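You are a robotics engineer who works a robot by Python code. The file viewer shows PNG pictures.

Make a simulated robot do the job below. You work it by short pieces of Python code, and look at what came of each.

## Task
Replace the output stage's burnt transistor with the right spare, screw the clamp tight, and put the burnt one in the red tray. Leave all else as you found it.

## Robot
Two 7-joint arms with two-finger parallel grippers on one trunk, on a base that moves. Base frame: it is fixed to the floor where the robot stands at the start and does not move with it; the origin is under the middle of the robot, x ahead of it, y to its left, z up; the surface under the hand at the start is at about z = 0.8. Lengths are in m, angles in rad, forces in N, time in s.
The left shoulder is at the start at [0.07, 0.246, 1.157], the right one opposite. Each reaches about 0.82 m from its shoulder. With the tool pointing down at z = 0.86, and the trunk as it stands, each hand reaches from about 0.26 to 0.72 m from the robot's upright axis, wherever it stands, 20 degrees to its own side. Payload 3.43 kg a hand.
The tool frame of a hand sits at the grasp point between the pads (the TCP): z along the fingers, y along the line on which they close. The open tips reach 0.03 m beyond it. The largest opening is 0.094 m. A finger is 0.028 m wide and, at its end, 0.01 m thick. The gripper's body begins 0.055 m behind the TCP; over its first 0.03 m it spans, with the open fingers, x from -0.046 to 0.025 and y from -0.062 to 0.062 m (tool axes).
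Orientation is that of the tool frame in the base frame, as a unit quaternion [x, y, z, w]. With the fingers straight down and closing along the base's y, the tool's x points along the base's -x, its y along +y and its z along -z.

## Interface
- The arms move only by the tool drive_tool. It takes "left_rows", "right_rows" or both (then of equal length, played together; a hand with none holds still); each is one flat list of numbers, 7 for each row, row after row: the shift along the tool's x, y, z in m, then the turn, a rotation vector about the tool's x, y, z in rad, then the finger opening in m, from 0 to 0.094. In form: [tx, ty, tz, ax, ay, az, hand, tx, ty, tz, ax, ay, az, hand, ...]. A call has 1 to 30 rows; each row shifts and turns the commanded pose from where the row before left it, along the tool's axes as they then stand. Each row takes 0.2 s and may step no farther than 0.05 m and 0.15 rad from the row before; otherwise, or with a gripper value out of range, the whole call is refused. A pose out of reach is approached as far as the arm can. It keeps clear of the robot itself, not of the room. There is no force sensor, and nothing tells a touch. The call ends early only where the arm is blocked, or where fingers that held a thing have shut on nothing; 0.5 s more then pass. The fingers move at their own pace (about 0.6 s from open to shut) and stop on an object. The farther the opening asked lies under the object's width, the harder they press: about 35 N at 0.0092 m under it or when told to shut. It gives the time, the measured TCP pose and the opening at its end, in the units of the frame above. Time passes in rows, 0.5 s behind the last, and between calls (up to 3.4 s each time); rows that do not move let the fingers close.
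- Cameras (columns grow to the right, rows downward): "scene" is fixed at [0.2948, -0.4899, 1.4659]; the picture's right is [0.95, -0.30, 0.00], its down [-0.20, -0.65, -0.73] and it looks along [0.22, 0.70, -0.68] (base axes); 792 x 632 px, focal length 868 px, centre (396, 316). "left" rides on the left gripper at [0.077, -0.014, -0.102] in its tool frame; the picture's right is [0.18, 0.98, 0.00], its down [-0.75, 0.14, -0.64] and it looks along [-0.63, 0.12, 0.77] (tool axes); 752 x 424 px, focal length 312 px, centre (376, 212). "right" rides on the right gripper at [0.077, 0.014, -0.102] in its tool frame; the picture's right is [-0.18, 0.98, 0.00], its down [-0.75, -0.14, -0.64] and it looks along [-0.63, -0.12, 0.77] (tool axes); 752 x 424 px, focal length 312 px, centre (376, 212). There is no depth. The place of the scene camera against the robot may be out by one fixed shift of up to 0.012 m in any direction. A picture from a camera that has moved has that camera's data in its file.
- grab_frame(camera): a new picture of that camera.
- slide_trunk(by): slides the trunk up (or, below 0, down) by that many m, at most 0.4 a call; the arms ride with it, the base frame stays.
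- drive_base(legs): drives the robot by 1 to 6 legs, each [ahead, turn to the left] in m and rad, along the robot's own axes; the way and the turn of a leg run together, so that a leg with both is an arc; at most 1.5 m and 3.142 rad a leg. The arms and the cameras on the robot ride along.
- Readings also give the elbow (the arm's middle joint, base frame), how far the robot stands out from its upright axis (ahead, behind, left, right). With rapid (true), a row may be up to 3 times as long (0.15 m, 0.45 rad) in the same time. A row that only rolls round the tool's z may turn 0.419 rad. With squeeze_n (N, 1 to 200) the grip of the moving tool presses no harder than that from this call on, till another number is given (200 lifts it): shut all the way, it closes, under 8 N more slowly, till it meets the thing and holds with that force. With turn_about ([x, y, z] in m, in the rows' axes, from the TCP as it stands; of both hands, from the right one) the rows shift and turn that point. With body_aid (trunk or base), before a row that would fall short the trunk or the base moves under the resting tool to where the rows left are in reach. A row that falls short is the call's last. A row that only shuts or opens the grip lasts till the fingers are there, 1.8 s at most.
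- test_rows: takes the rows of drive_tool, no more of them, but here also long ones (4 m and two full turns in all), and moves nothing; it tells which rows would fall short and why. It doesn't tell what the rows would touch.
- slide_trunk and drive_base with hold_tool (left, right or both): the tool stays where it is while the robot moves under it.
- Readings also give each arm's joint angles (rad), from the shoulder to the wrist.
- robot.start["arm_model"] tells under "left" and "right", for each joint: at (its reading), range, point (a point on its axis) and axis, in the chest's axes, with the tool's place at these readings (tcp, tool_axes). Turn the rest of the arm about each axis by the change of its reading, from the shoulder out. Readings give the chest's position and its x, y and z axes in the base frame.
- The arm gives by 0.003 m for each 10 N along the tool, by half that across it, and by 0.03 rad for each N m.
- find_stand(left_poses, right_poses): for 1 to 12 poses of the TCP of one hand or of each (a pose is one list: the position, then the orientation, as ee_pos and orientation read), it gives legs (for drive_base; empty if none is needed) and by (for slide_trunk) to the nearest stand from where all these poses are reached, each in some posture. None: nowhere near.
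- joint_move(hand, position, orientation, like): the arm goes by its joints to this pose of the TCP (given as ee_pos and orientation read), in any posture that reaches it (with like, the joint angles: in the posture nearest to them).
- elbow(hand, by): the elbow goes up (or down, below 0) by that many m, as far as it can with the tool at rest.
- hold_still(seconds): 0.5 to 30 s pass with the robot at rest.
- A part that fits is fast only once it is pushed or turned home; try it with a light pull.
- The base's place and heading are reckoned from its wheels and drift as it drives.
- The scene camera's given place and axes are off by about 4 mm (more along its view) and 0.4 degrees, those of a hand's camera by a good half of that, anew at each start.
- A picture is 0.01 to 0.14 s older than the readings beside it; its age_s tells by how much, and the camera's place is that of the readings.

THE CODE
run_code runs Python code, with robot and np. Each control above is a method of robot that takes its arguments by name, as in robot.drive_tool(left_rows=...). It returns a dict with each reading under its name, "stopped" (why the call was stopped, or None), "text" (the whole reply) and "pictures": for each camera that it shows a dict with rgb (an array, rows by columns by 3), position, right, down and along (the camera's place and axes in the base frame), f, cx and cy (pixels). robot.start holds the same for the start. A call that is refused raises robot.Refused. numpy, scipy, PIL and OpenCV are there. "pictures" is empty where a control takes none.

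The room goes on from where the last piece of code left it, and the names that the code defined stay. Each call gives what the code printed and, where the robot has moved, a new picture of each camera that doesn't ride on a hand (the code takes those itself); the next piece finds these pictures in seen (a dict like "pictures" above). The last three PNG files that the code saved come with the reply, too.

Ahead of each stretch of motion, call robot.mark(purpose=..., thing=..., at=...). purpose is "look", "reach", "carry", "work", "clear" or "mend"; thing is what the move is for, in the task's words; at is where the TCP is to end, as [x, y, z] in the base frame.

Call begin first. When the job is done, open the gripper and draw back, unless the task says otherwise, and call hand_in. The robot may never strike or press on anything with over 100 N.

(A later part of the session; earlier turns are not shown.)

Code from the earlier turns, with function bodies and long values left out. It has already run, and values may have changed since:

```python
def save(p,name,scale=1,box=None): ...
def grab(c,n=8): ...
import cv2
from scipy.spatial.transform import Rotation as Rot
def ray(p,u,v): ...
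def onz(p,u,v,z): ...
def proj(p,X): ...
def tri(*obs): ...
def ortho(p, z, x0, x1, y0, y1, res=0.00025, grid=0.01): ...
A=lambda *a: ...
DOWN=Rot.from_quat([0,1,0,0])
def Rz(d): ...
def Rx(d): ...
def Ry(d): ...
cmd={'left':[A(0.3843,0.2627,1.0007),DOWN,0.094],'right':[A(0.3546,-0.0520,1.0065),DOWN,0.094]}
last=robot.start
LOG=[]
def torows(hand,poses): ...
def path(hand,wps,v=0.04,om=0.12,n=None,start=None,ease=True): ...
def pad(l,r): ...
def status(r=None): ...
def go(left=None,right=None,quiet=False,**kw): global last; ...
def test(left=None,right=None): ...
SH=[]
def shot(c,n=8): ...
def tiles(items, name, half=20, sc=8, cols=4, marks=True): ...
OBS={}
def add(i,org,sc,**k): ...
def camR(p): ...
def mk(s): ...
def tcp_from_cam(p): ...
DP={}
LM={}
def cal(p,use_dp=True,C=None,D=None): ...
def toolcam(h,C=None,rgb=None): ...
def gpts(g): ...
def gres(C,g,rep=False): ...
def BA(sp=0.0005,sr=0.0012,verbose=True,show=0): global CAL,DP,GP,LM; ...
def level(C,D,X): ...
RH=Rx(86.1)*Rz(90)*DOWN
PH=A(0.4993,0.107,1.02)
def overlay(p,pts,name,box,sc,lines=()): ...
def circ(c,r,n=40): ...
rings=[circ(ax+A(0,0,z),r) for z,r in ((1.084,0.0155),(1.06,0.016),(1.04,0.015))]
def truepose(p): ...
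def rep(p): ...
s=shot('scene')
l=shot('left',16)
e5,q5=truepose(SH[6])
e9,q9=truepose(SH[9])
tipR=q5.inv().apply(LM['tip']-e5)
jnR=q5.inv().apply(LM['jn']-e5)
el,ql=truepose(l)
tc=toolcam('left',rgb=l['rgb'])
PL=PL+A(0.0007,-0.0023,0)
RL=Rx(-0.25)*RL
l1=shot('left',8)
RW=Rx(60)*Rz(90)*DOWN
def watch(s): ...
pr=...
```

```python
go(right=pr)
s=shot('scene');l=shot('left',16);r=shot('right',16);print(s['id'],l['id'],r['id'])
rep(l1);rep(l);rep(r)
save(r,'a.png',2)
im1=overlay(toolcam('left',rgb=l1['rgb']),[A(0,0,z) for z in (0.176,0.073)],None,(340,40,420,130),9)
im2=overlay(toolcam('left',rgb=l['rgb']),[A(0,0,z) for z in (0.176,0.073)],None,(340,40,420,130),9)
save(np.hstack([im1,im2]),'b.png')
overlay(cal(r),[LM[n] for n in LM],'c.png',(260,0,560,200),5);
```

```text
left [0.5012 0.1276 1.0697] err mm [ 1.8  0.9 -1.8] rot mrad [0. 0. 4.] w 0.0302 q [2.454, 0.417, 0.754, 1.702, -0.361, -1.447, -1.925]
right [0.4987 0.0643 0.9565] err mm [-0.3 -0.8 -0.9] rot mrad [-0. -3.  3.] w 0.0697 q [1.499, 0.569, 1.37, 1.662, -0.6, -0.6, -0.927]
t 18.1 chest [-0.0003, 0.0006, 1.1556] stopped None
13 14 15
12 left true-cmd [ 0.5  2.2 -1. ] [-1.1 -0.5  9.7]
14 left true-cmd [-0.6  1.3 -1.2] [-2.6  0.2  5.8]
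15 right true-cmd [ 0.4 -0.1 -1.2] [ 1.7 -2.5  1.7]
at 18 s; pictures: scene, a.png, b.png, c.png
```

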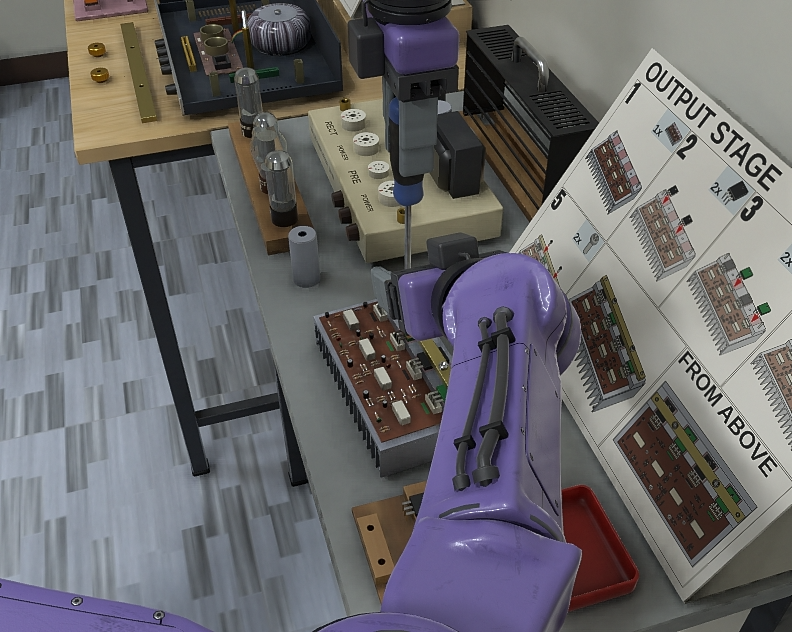

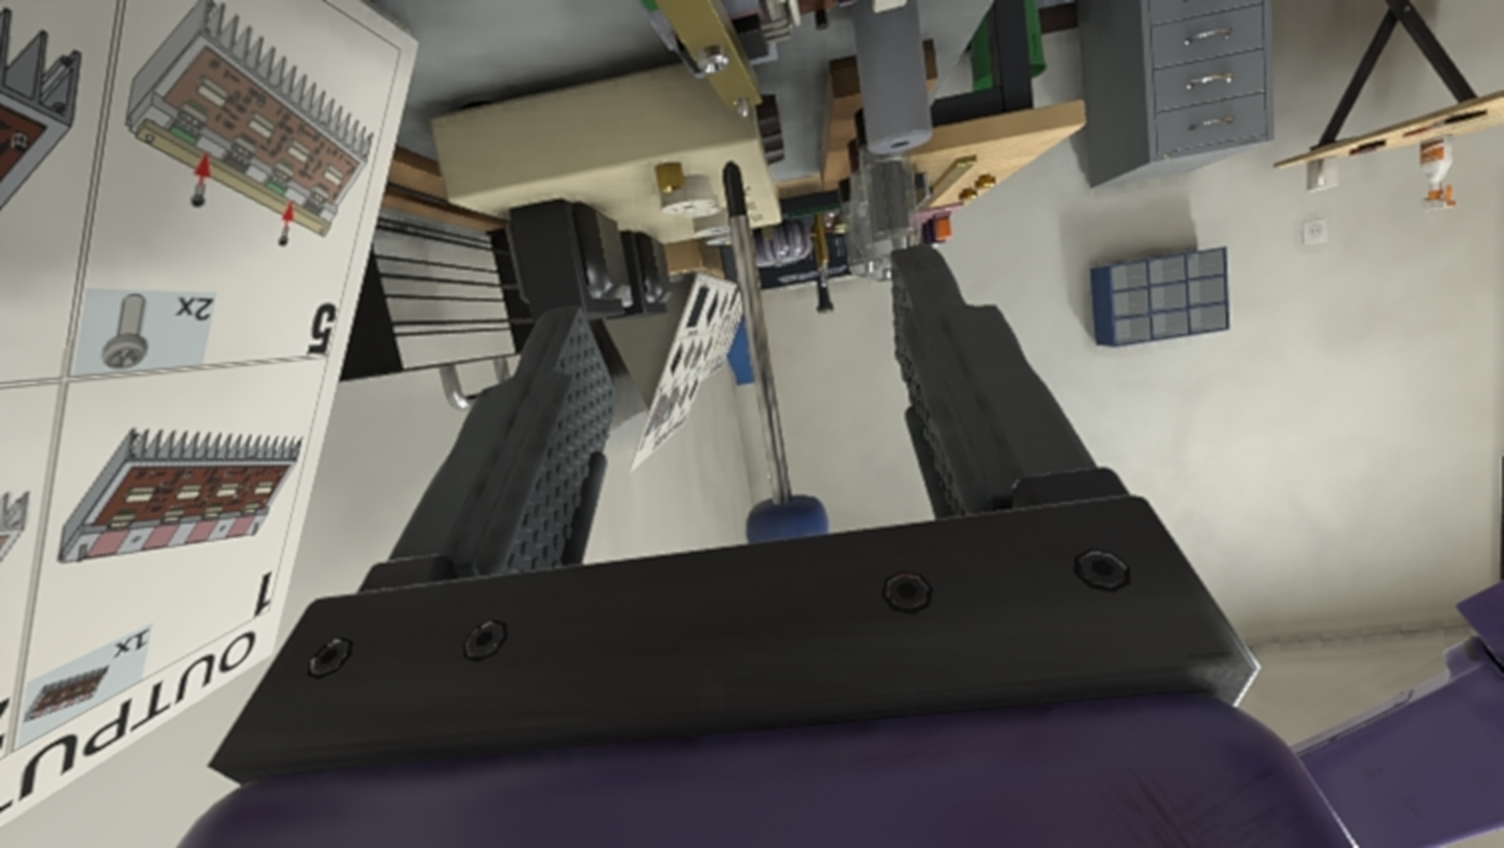

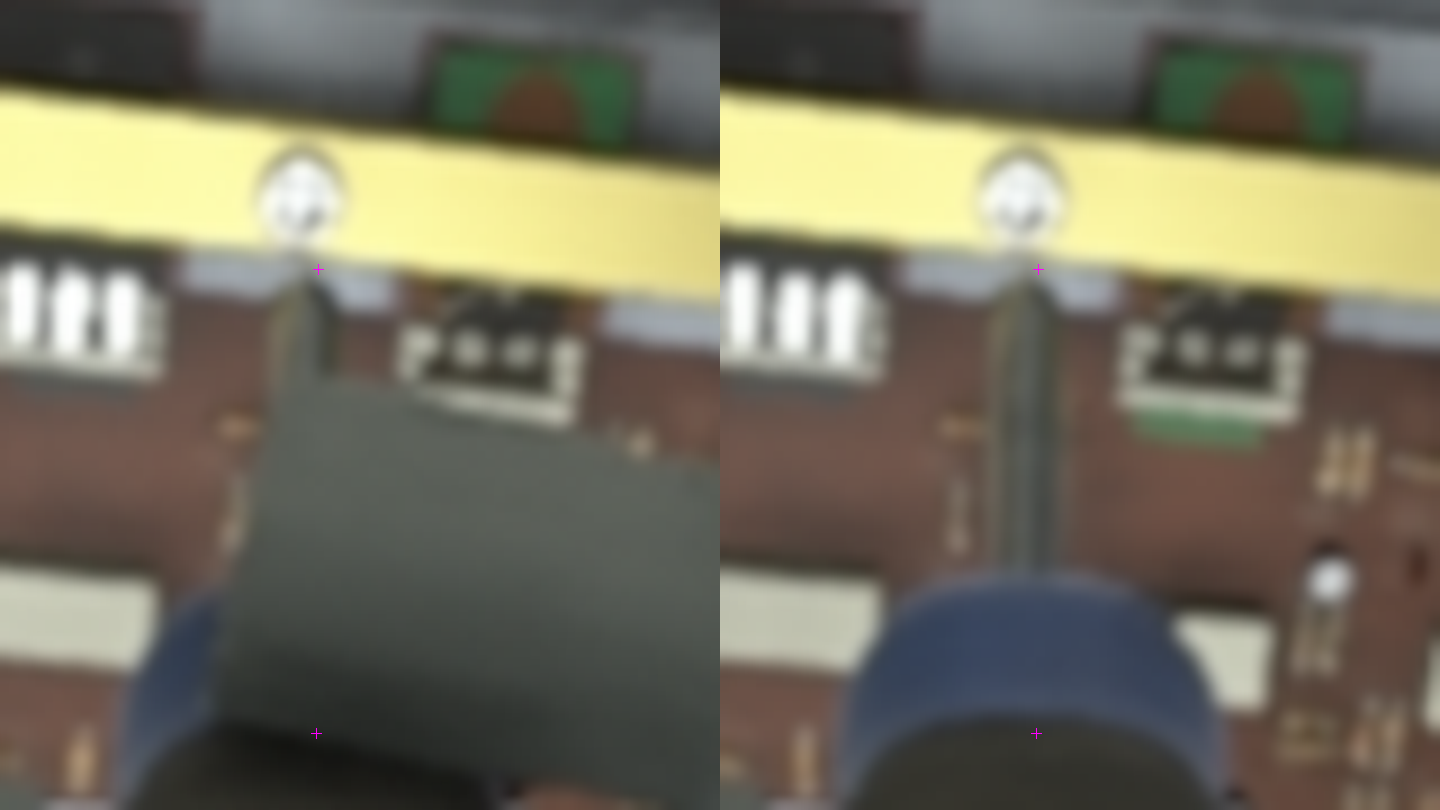

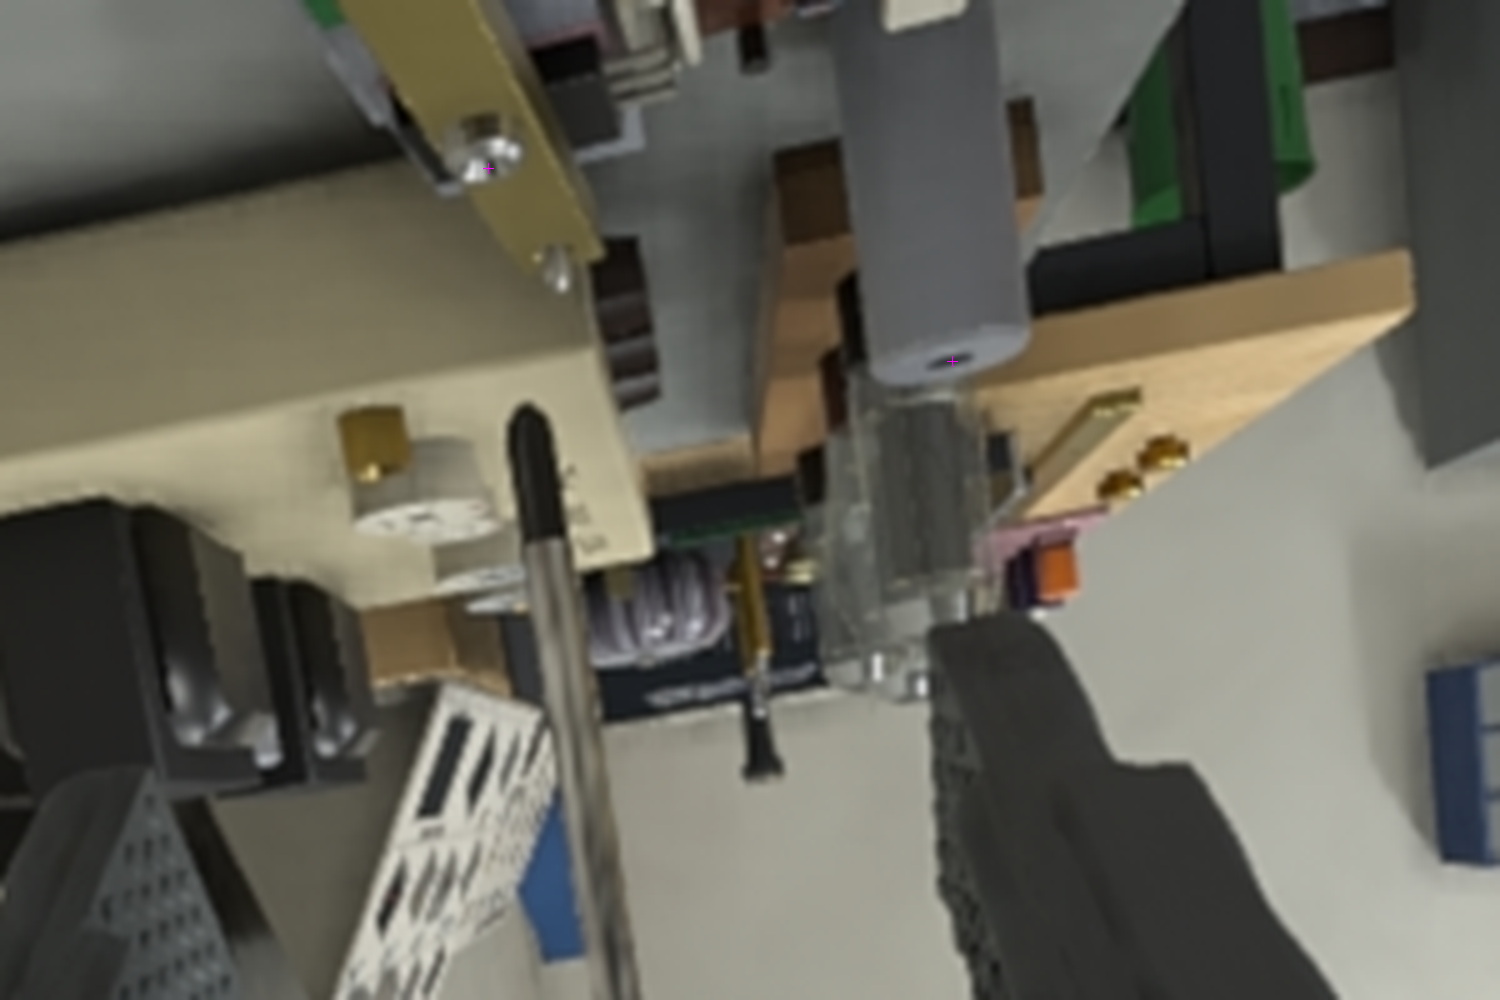

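```python
add(15,(260,0),5,screwL=(487,163),stand=(949,360),tip1=(526,402))
add(14,(340,40),9,screwL=(302,203),tip1=(307,270),gm2=(477,430),capD=(609,580))
names=['screwL','screwR','stand','capA','capC','capD','hsNL','pcbNL','barRN','barRF','gm2','hsFR']
L_=cal(l);tiles([(l,*proj(L_,LM[n]),n) for n in names],'a.png',half=15,sc=10,cols=4)
def enh(im,g=3): return (255*(im/255.)**g).astype(np.uint8)
def headview(p,n,z=None,g=1):
    X=LM[n];return enh(ortho(cal(p),z or X[2],X[0]-.0075,X[0]+.0075,X[1]-.0075,X[1]+.0075,0.00004,0)[:370,:370],g)
save(np.vstack([np.hstack([headview(SH[i],'screwL',g=g) for i,g in ((11,4),(12,4),(14,4),(15,1))]),np.hstack([headview(SH[i],'screwR') for i in (4,5,11,14)])]),'b.png')
save((np.clip(r['rgb'][70:120,345:390]/110.,0,1)*255).astype(np.uint8),'c.png',14)
```

```text
at 18 s; pictures: a.png, b.png, c.png
```

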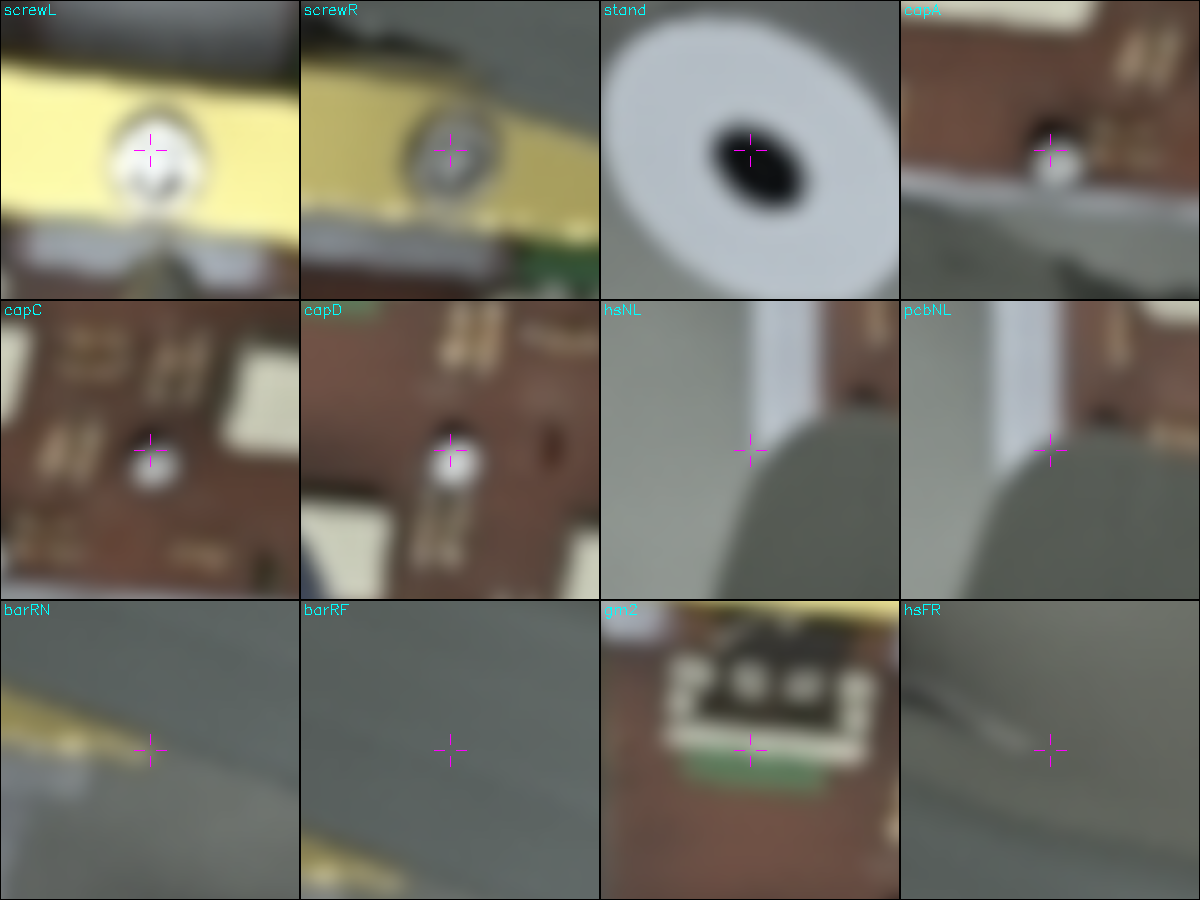

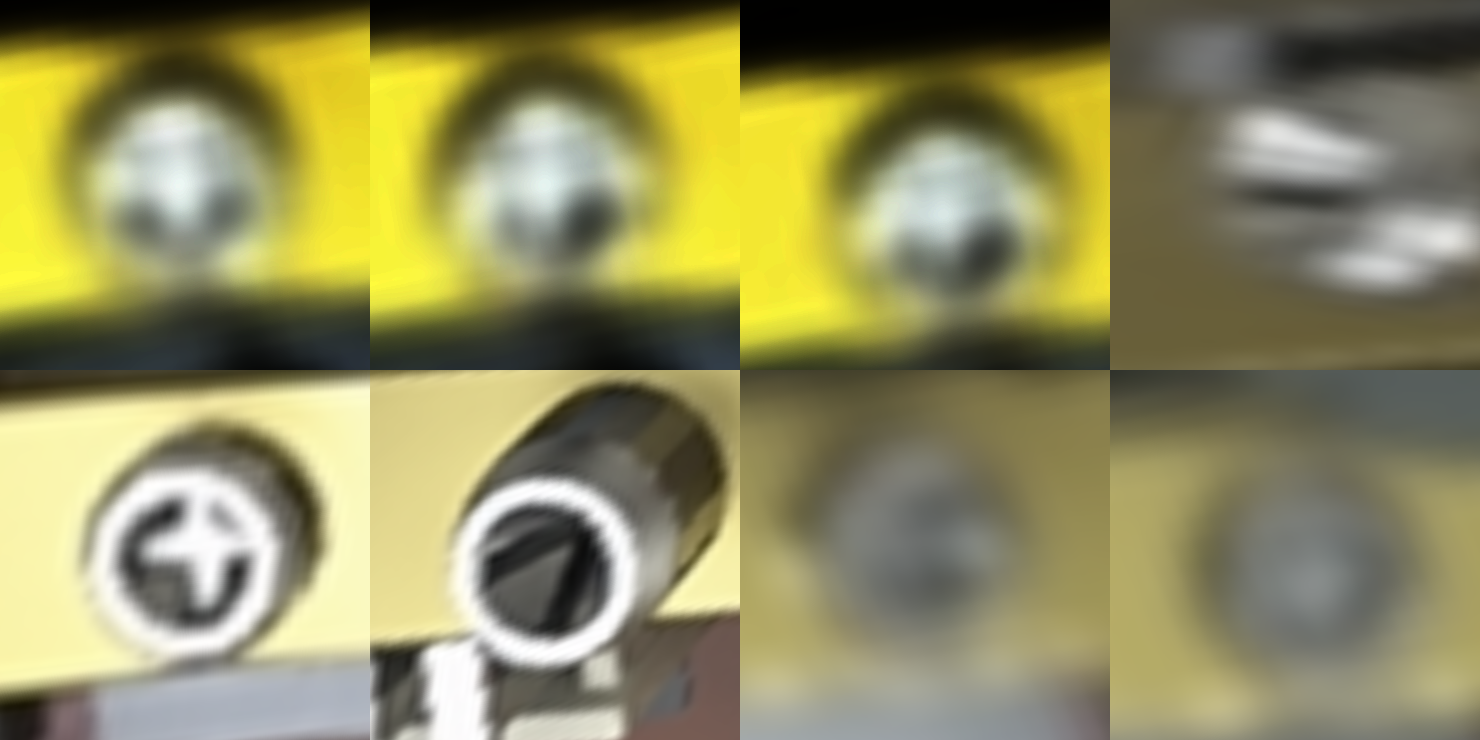

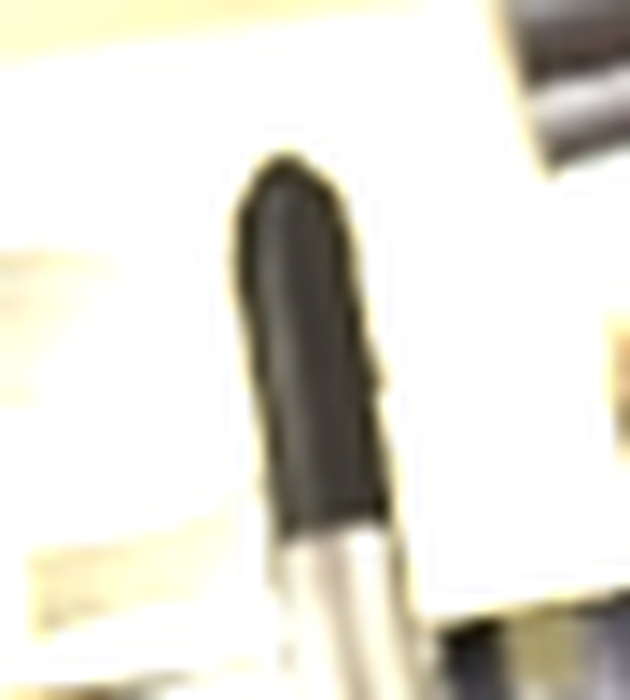

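```python
def addoff(p,sc,**k):
    q=cal(p)
    for n,(du,dv) in k.items(): OBS[(p['id'],n)]=tuple(proj(q,LM[n])+A(du,dv)/sc)
del OBS[(14,'gm2')]
addoff(l,10,screwL=(7,20),stand=(10,17),capA=(7,16),capC=(5,17),capD=(6,14))
SD=BA(0.0007,0.0015,show=8)
print(LM['screwL'],LM['screwR'],LM['tip1']);rep(l);rep(r)
el,ql=truepose(l);TIP=ql.inv().apply(LM['tip1']-el);print('TIP',TIP)
YS=np.degrees(np.arctan2(*( (LM['screwR']-LM['screwL'])[:2]*A(1,-1))));print(YS,np.linalg.norm(LM['screwR']-LM['screwL']))
def lpose(tip,yaw):
    q=Rz(yaw)*DOWN;return [np.array(tip)-q.apply(TIP),q,0.0]
print('cmd tip now',cmd['left'][0]+cmd['left'][1].apply(TIP))
```

```text
8 left rms 0.23 [] [-0.1  0.2 -0.2  0.3 -0.2 -0.6]
14 left rms 0.23 [] [ 0.4  0.6 -0.3  0.8 -1.4 -0.3]
15 right rms 0.24 [] [ 0.1 -0.1  0.3  0.3  0.3  0.8]
scene [ 0.8 -2.2 12.7 -7.1 -1.4 -0.3] +- [2.  2.3 2.2 2.6 2.3 1.9]
left [ 0.1  0.5  0.5 -0.4  0.6 -0.1] +- [0.2 0.5 0.7 1.8 1.4 1.1]
right [ 2.2 -1.5  0.6  3.6  1.3  5.4] +- [0.2 0.5 0.7 1.7 1.4 1. ]
[0.4989 0.129  0.8682] [0.5066 0.0414 0.8683] [0.4991 0.1288 0.894 ]
14 left true-cmd [-0.1  2.  -1.6] [-1.8 -1.2  5.5]
15 right true-cmd [ 0.4 -0.2 -0.9] [ 2.  -2.3  2.5]
TIP [-0.0004 -0.0012  0.1758]
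5.036235669818776 0.08796671040469609
cmd tip now [0.499  0.1271 0.8956]
at 18 s; pictures: none, as the robot has not moved
```

```python
OFF=A(0,-0.0013,0.0015)
SL=LM['screwL'].copy();SR=LM['screwR'].copy()
tg=lpose(SL+OFF+A(0,0,0.002),-175.2)
robot.mark(purpose='work',thing='left clamp screw',at=[float(x) for x in tg[0]-A(0,0,0.006)])
go(left=path('left',[tg],n=3))
def look(n,name='a.png',half=18,sc=16):
    l=shot('left',12);r=shot('right',12);X=LM[n] if isinstance(n,str) else n
    tiles([(l,*proj(toolcam('left'),TIP),'L%d'%l['id']),(r,*np.round(proj(cal(RREF),X)),'R%d'%r['id'])],name,half=half,sc=sc,cols=2,marks=False)
    return l,r
RREF=r
l,r=look('screwL');print(proj(toolcam('left'),TIP),proj(cal(RREF),SL))
```

```text
left [0.5012 0.1271 1.0465] err mm [ 1.8  0.5 -1. ] rot mrad [-2. -2.  2.] w 0.0302 q [2.417, 0.407, 0.74, 1.719, -0.412, -1.382, -1.848]
right [0.4985 0.0643 0.9562] err mm [-0.5 -0.8 -1.2] rot mrad [-2. -2.  4.] w 0.0697 q [1.497, 0.569, 1.368, 1.662, -0.6, -0.599, -0.929]
t 19.3 chest [-0.0011, -0.0, 1.1577] stopped None
[373.934   70.6235] [357.6001  32.6953]
at 19 s; pictures: scene, a.png
```

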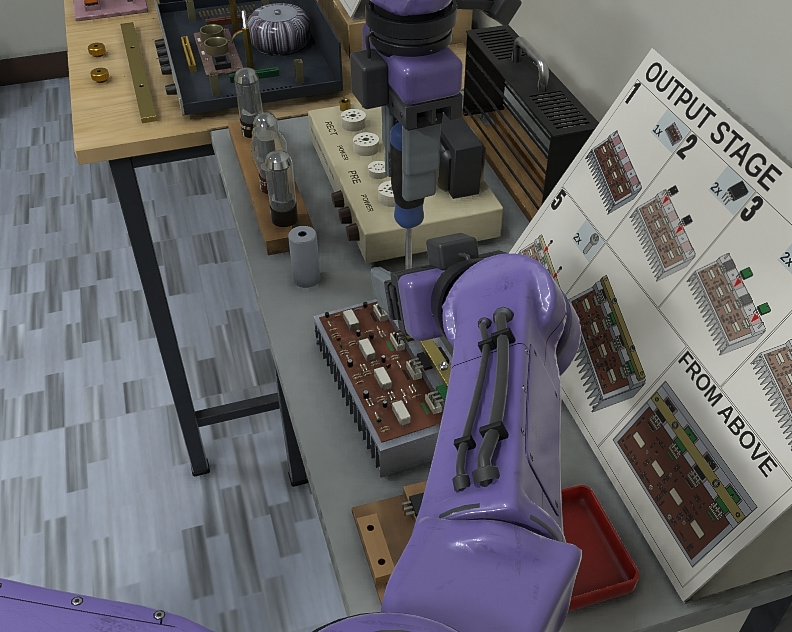

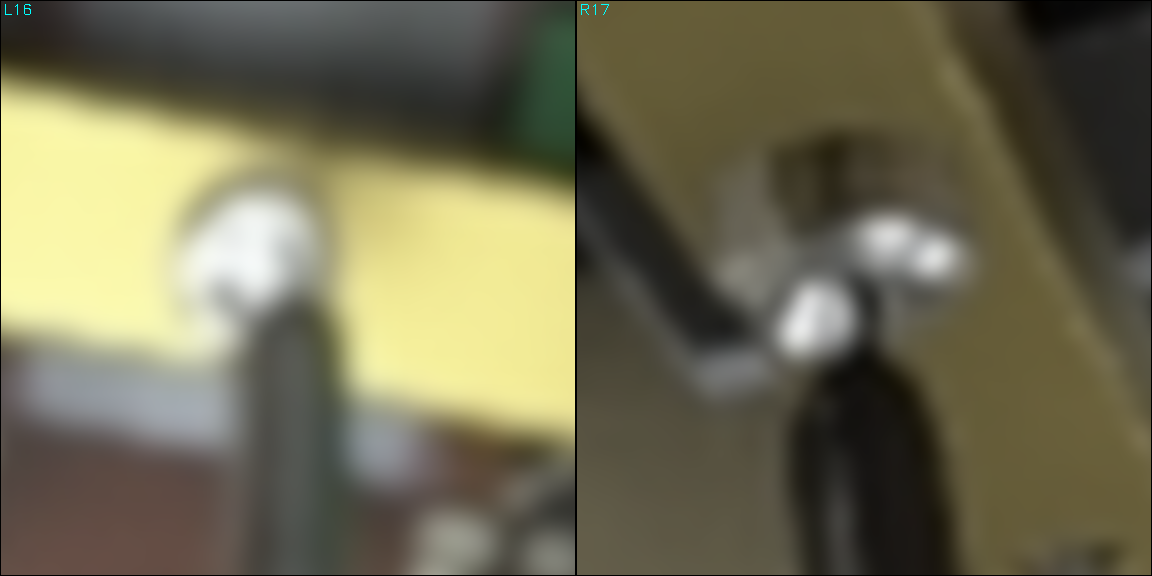

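```python
def rel(l,r,X,dl,dr):
    # pixel offsets tip - screw in both pictures -> 3D offset
    J=[];
    for p in (l,r):
        q=cal(p);J.append(np.array([(proj(q,X+1e-4*e)-proj(q,X))/1e-4 for e in np.eye(3)]).T)
    J=np.vstack(J);b=np.r_[dl,dr];x=np.linalg.lstsq(J,b,rcond=None)[0];return x,J@x-b
print(rel(l,r,SL,A(38,23)/16,A(7,68)/16))
def nudge(h,d,n=1,w=None,rot=None,**kw):
    c=cmd[h];t=[c[0]+np.array(d),(rot*c[1]) if rot is not None else c[1],c[2] if w is None else w]
    return go(**{h:path(h,[t],n=n)},**kw)
nudge('left',A(0,0.002,-0.0018))
l,r=look('screwL')
```

```text
(array([ 0.0001, -0.002 ,  0.003 ]), array([-0.0943,  0.1853, -0.1484, -0.0101]))
left [0.5004 0.1281 1.046 ] err mm [ 1.  -0.5  0.3] rot mrad [-2. -2.  2.] w 0.0302 q [2.417, 0.41, 0.737, 1.723, -0.415, -1.382, -1.852]
right [0.4986 0.0645 0.9562] err mm [-0.4 -0.6 -1.2] rot mrad [-2. -2.  4.] w 0.0697 q [1.497, 0.569, 1.368, 1.662, -0.6, -0.599, -0.929]
t 20.0 chest [-0.001, 0.0001, 1.1577] stopped None
at 20 s; pictures: scene, a.png
```

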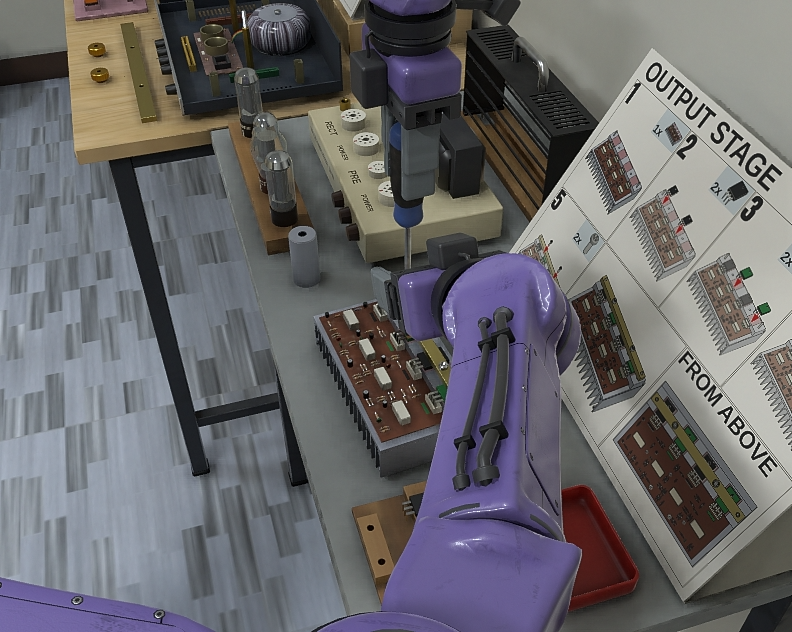

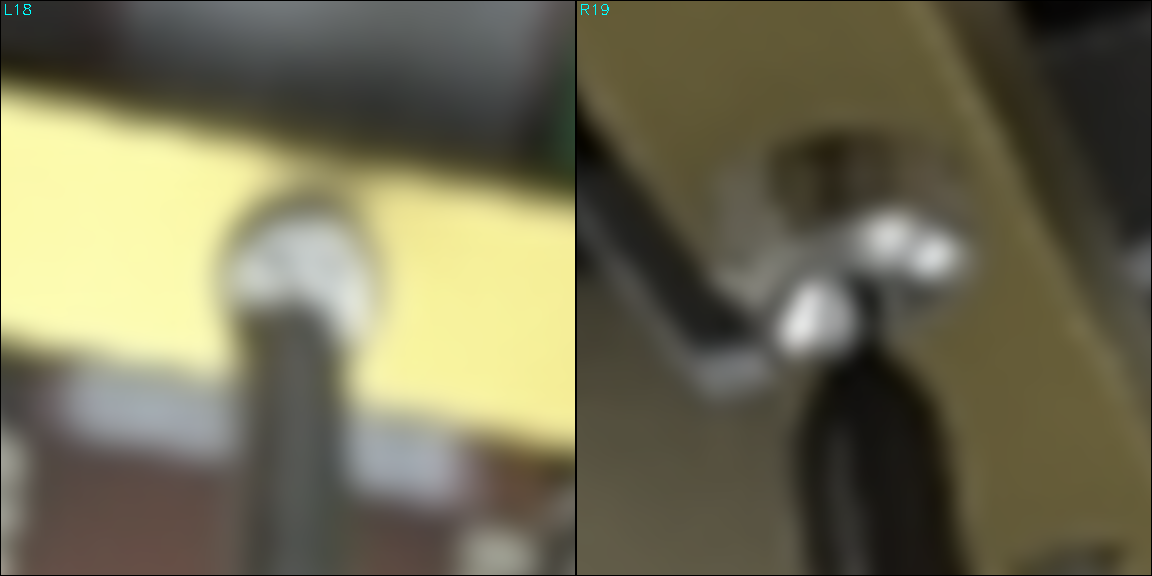

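```python
def tipread():
    e=np.array(last['left_ee_pos']);q=Rot.from_quat(last['left_orientation']);return e+q.apply(TIP)
def tipcmd(): return cmd['left'][0]+cmd['left'][1].apply(TIP)
print(tipread()-SL,tipcmd()-SL)
r_prev=r
nudge('left',A(0.0002,-0.0003,-0.0065),n=2)
print(tipread()-SL,tipcmd()-SL)
l,r=look('screwL')
tiles([(p,361,48,p['id']) for p in (r_prev,r)],'b.png',half=32,sc=11,cols=2,marks=False)
```

```text
[ 0.0014 -0.0001  0.002 ] [0.     0.0007 0.0017]
left [0.4991 0.1282 1.0428] err mm [-0.5 -0.1  3.6] rot mrad [-4. -4.  0.] w 0.0302 q [2.414, 0.41, 0.733, 1.726, -0.428, -1.368, -1.854]
right [0.4986 0.0641 0.9566] err mm [-0.4 -1.  -0.8] rot mrad [-0. -3.  3.] w 0.0697 q [1.497, 0.569, 1.368, 1.662, -0.6, -0.599, -0.929]
t 20.7 chest [-0.0007, -0.0003, 1.1577] stopped None
[ 0.0005 -0.0004 -0.0012] [ 0.0002  0.0004 -0.0048]
at 21 s; pictures: scene, a.png, b.png
```

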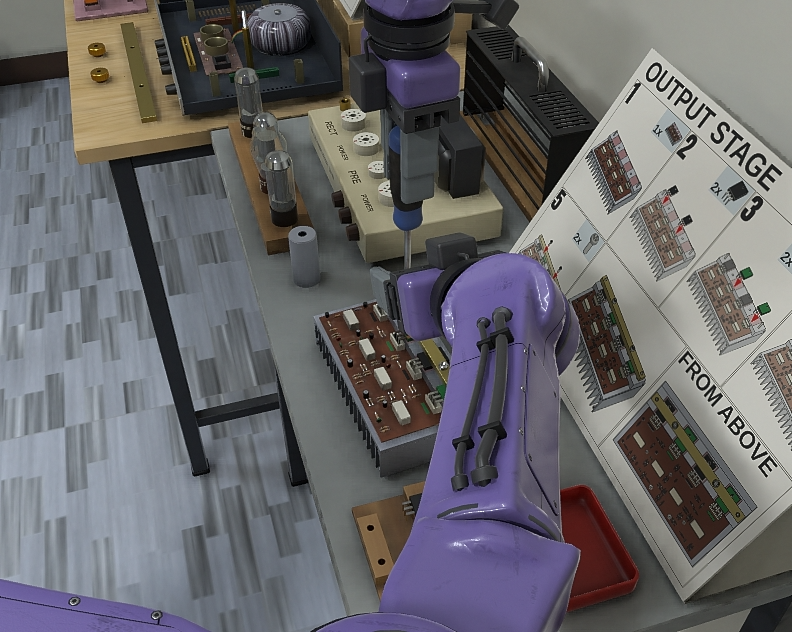

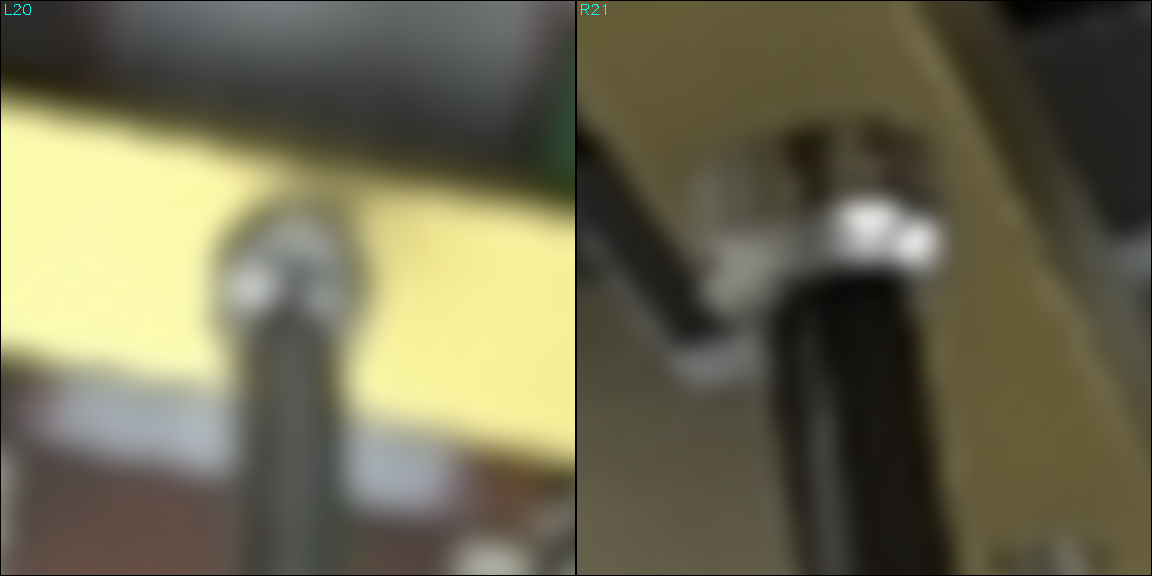

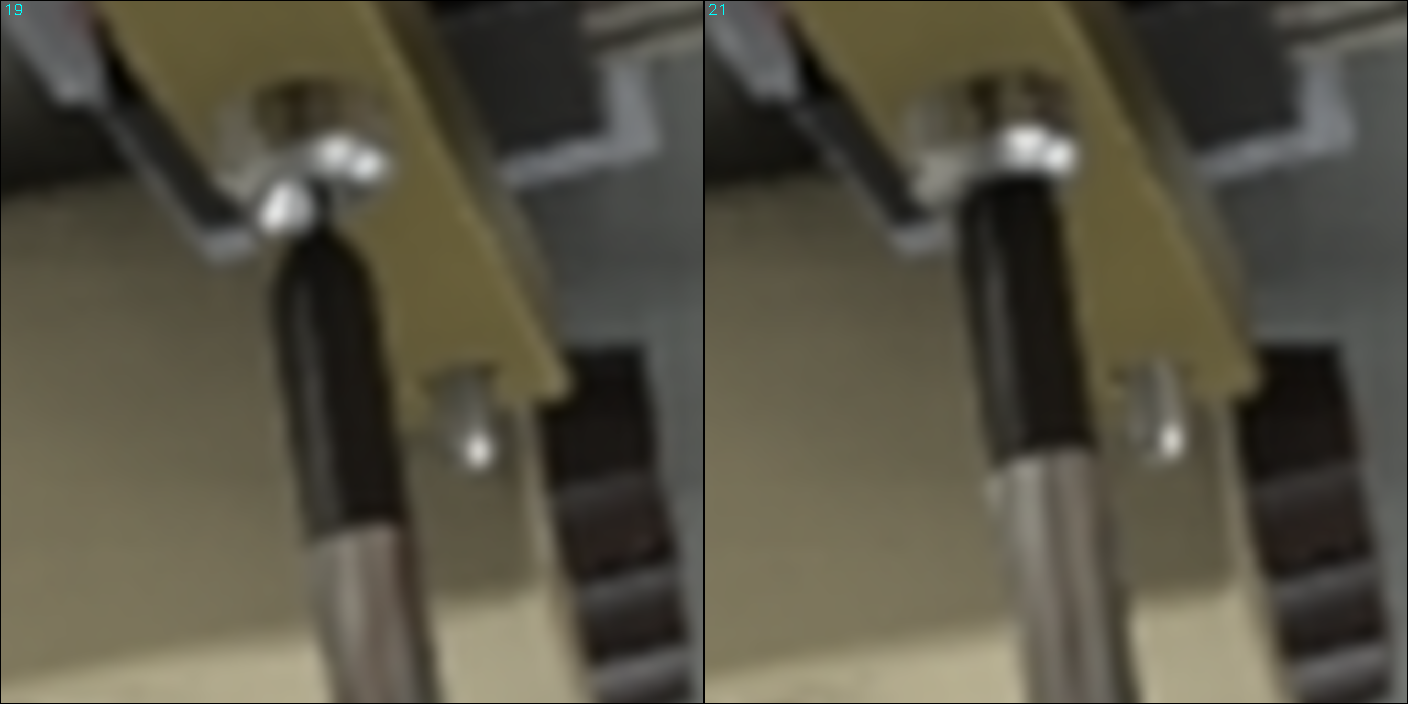

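```python
def roll_rows(deg,step=0.36,first=None):
    a=np.radians(abs(deg));n=int(np.ceil(a/step))+1
    sp=np.ones(n)
    if n>=3: sp[0]=sp[-1]=0.5
    if first: sp=np.r_[first,sp]
    d=sp/sp.sum()*a*np.sign(deg)
    return d
def roll(deg,step=0.36,first=None,dry=False,quiet=False):
    # turn about the screwdriver's tip; deg>0 is anticlockwise seen from above
    global last
    d=roll_rows(deg,step,first);rows=[]
    for x in d: rows+=[0,0,0,0,0,float(-x),0.0]
    if dry: return print(robot.test_rows(left_rows=rows,turn_about=[float(x) for x in TIP])['text'])
    t=tipcmd();r=robot.drive_tool(left_rows=rows,turn_about=[float(x) for x in TIP])
    q=cmd['left'][1]*Rot.from_rotvec([0,0,-d.sum()]);cmd['left']=[t-q.apply(TIP),q,0.0]
    last=r;LOG.append(({h:list(cmd[h]) for h in cmd},{k:v for k,v in r.items() if k!='pictures'}))
    if not quiet or r['stopped']: status(r)
    if r['stopped']: print(r['text']); raise RuntimeError('stopped')
roll(270,dry=True)
r0=r
roll(90,step=0.25,first=[0.3])
print(tipread()-SL,tipcmd()-SL)
l,r=look('screwL')
tiles([(p,361,48,p['id']) for p in (r0,r)],'b.png',half=32,sc=11,cols=2,marks=False)
```

```text
every row is in reach
left [0.5008 0.1303 1.0424] err mm [0.6 0.4 3.2] rot mrad [-2.  4. -3.] w 0.0302 q [2.615, 0.099, 0.403, 1.721, -0.019, -1.157, -0.674]
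right [0.4987 0.0638 0.9565] err mm [-0.3 -1.3 -0.9] rot mrad [-0. -3.  3.] w 0.0697 q [1.497, 0.569, 1.368, 1.662, -0.6, -0.599, -0.929]
t 22.9 chest [-0.0006, -0.0007, 1.1575] stopped None
[ 0.0001  0.0005 -0.0016] [ 0.0002  0.0004 -0.0048]
at 23 s; pictures: scene, a.png, b.png
```

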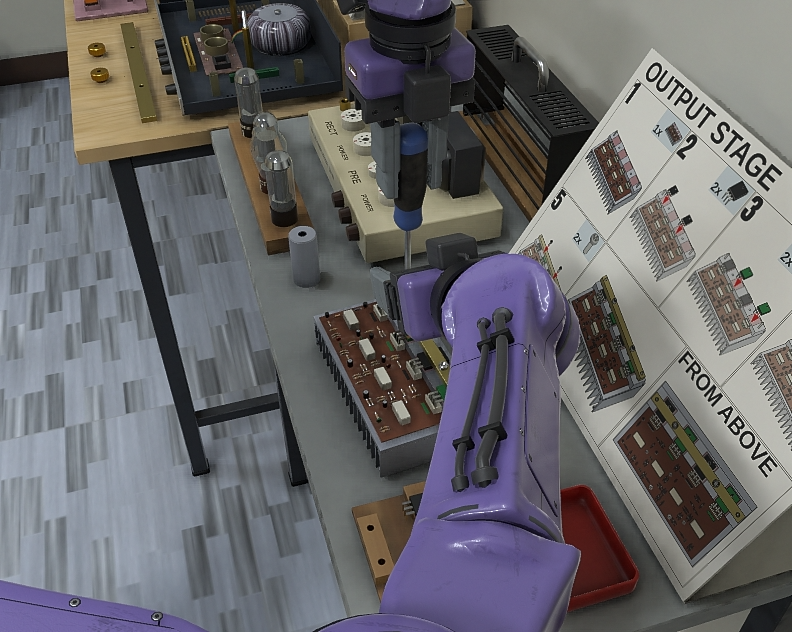

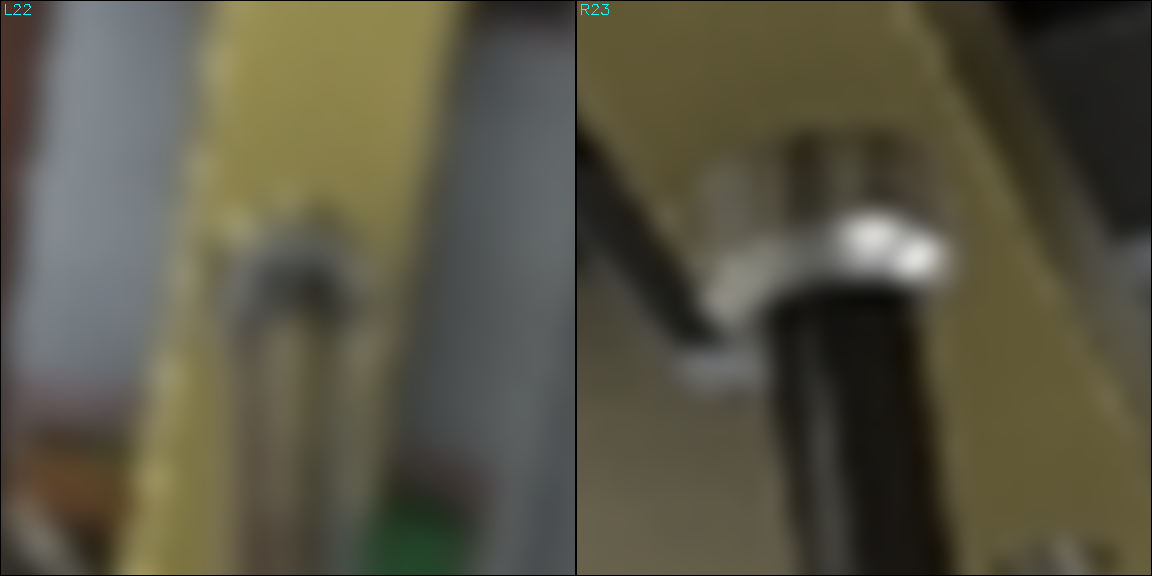

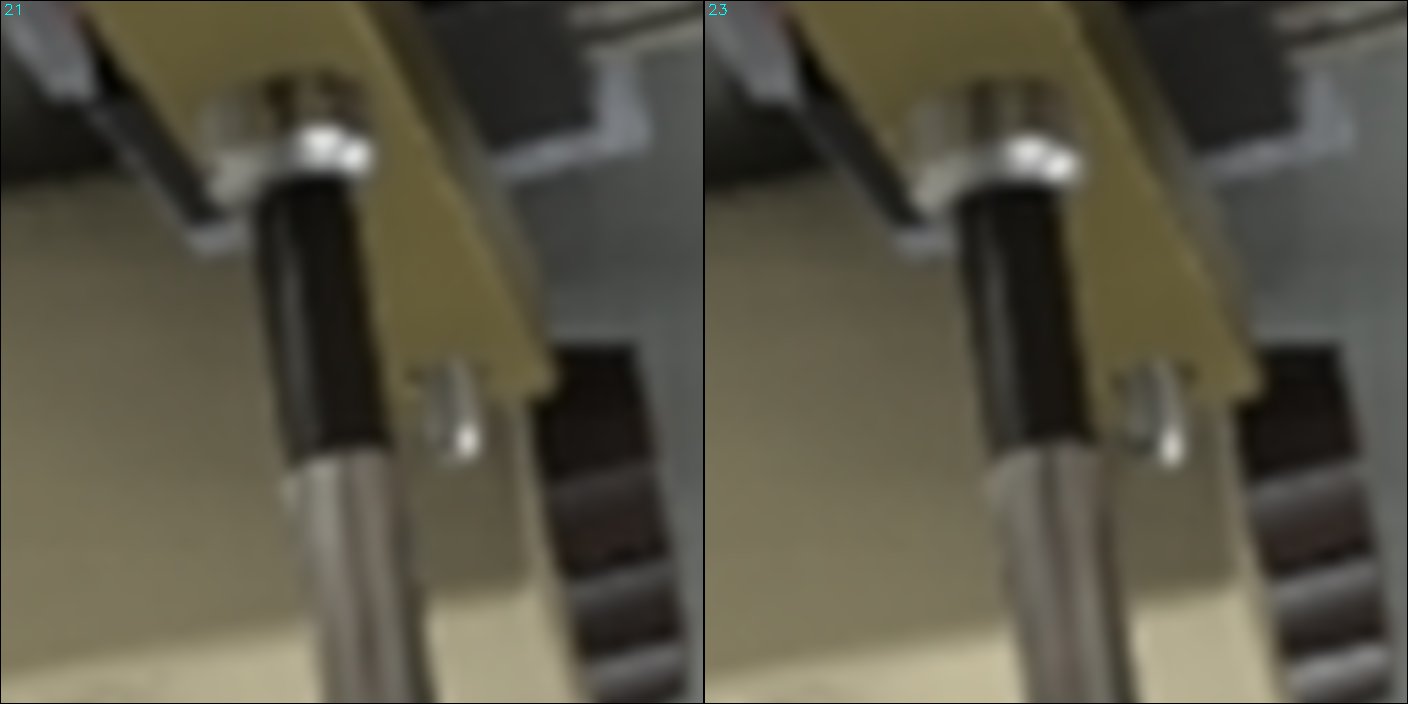

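```python
for dg in (180,225,270): roll(dg,dry=True)
def shift(pa,pb,box,srch=12,init=(0,0)):
    x0,y0,x1,y1=box;U=8
    def up(p,b):
        gx=b[0]+(np.arange(int((b[2]-b[0])*U))+.5)/U-.5;gy=b[1]+(np.arange(int((b[3]-b[1])*U))+.5)/U-.5
        X,Y=np.meshgrid(gx,gy);return cv2.remap(p['rgb'].astype(np.float32),X.astype(np.float32),Y.astype(np.float32),cv2.INTER_CUBIC,borderMode=cv2.BORDER_REPLICATE)
    T=up(pa,box);I=up(pb,(x0-srch+init[0],y0-srch+init[1],x1+srch+init[0],y1+srch+init[1]))
    m=cv2.matchTemplate(I,T,cv2.TM_CCOEFF_NORMED);_,mx,_,loc=cv2.minMaxLoc(m)
    return A(*loc)/U-srch+A(*init),round(mx,2)
print(shift(r0,r,(372,14,400,52),4),shift(r0,r,(350,23,365,32),4),shift(r0,r,(355,52,366,62),4))
```

```text
every row is in reach
every row is in reach
left hand would fall short: row 13, 14, 15 (row 13: the arm would meet the robot's body; short by 0.0 m and 0.087 rad; another posture of the arm reaches the last pose; with body_aid the robot looks for a place from which the rows are in reach)
(array([0.25, 0.25]), 0.95) (array([0.125, 0.875]), 0.99) (array([-0.25, -0.75]), 0.98)
at 23 s; pictures: scene
```

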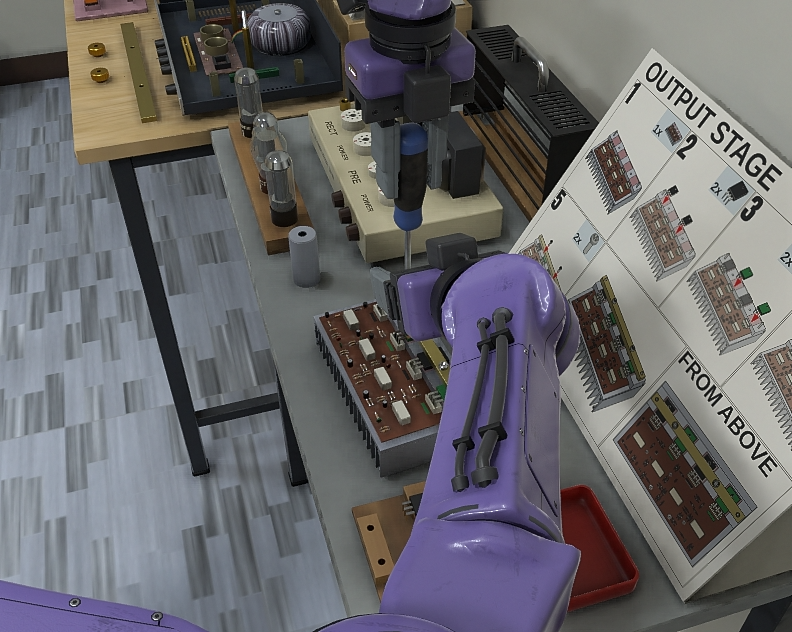

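```python
roll(225)
print(tipread()-SL,tipcmd()-SL)
l,r=look('screwL')
def meas(r,ref=None):
    bg=shift(r0,r,(374,14,400,52),4);hd=shift(r0,r,(350,25,365,32),14);dv=shift(r0,r,(355,52,366,62),20)
    print('bg',bg,'head',hd[0]-bg[0],hd[1],'driver',dv[0]-bg[0],dv[1])
meas(r)
tiles([(p,361,48,p['id']) for p in (r0,r)],'b.png',half=32,sc=11,cols=2,marks=False)
```

```text
left [0.4996 0.1289 1.0428] err mm [1.  0.7 3.6] rot mrad [-1. -2. -7.] w 0.0301 q [2.723, -0.291, 0.119, 1.726, 0.571, -1.136, 2.824]
right [0.4986 0.0639 0.9566] err mm [-0.4 -1.2 -0.8] rot mrad [ 0. -2.  6.] w 0.0697 q [1.497, 0.569, 1.368, 1.662, -0.6, -0.599, -0.929]
t 25.9 chest [-0.0006, -0.0007, 1.1576] stopped None
[ 0.0015  0.0009 -0.0012] [ 0.0002  0.0004 -0.0048]
bg (array([0.125, 0.25 ]), 0.95) head [0.25 1.5 ] 0.95 driver [-0.25 -0.25] 0.93
at 26 s; pictures: scene, a.png, b.png
```

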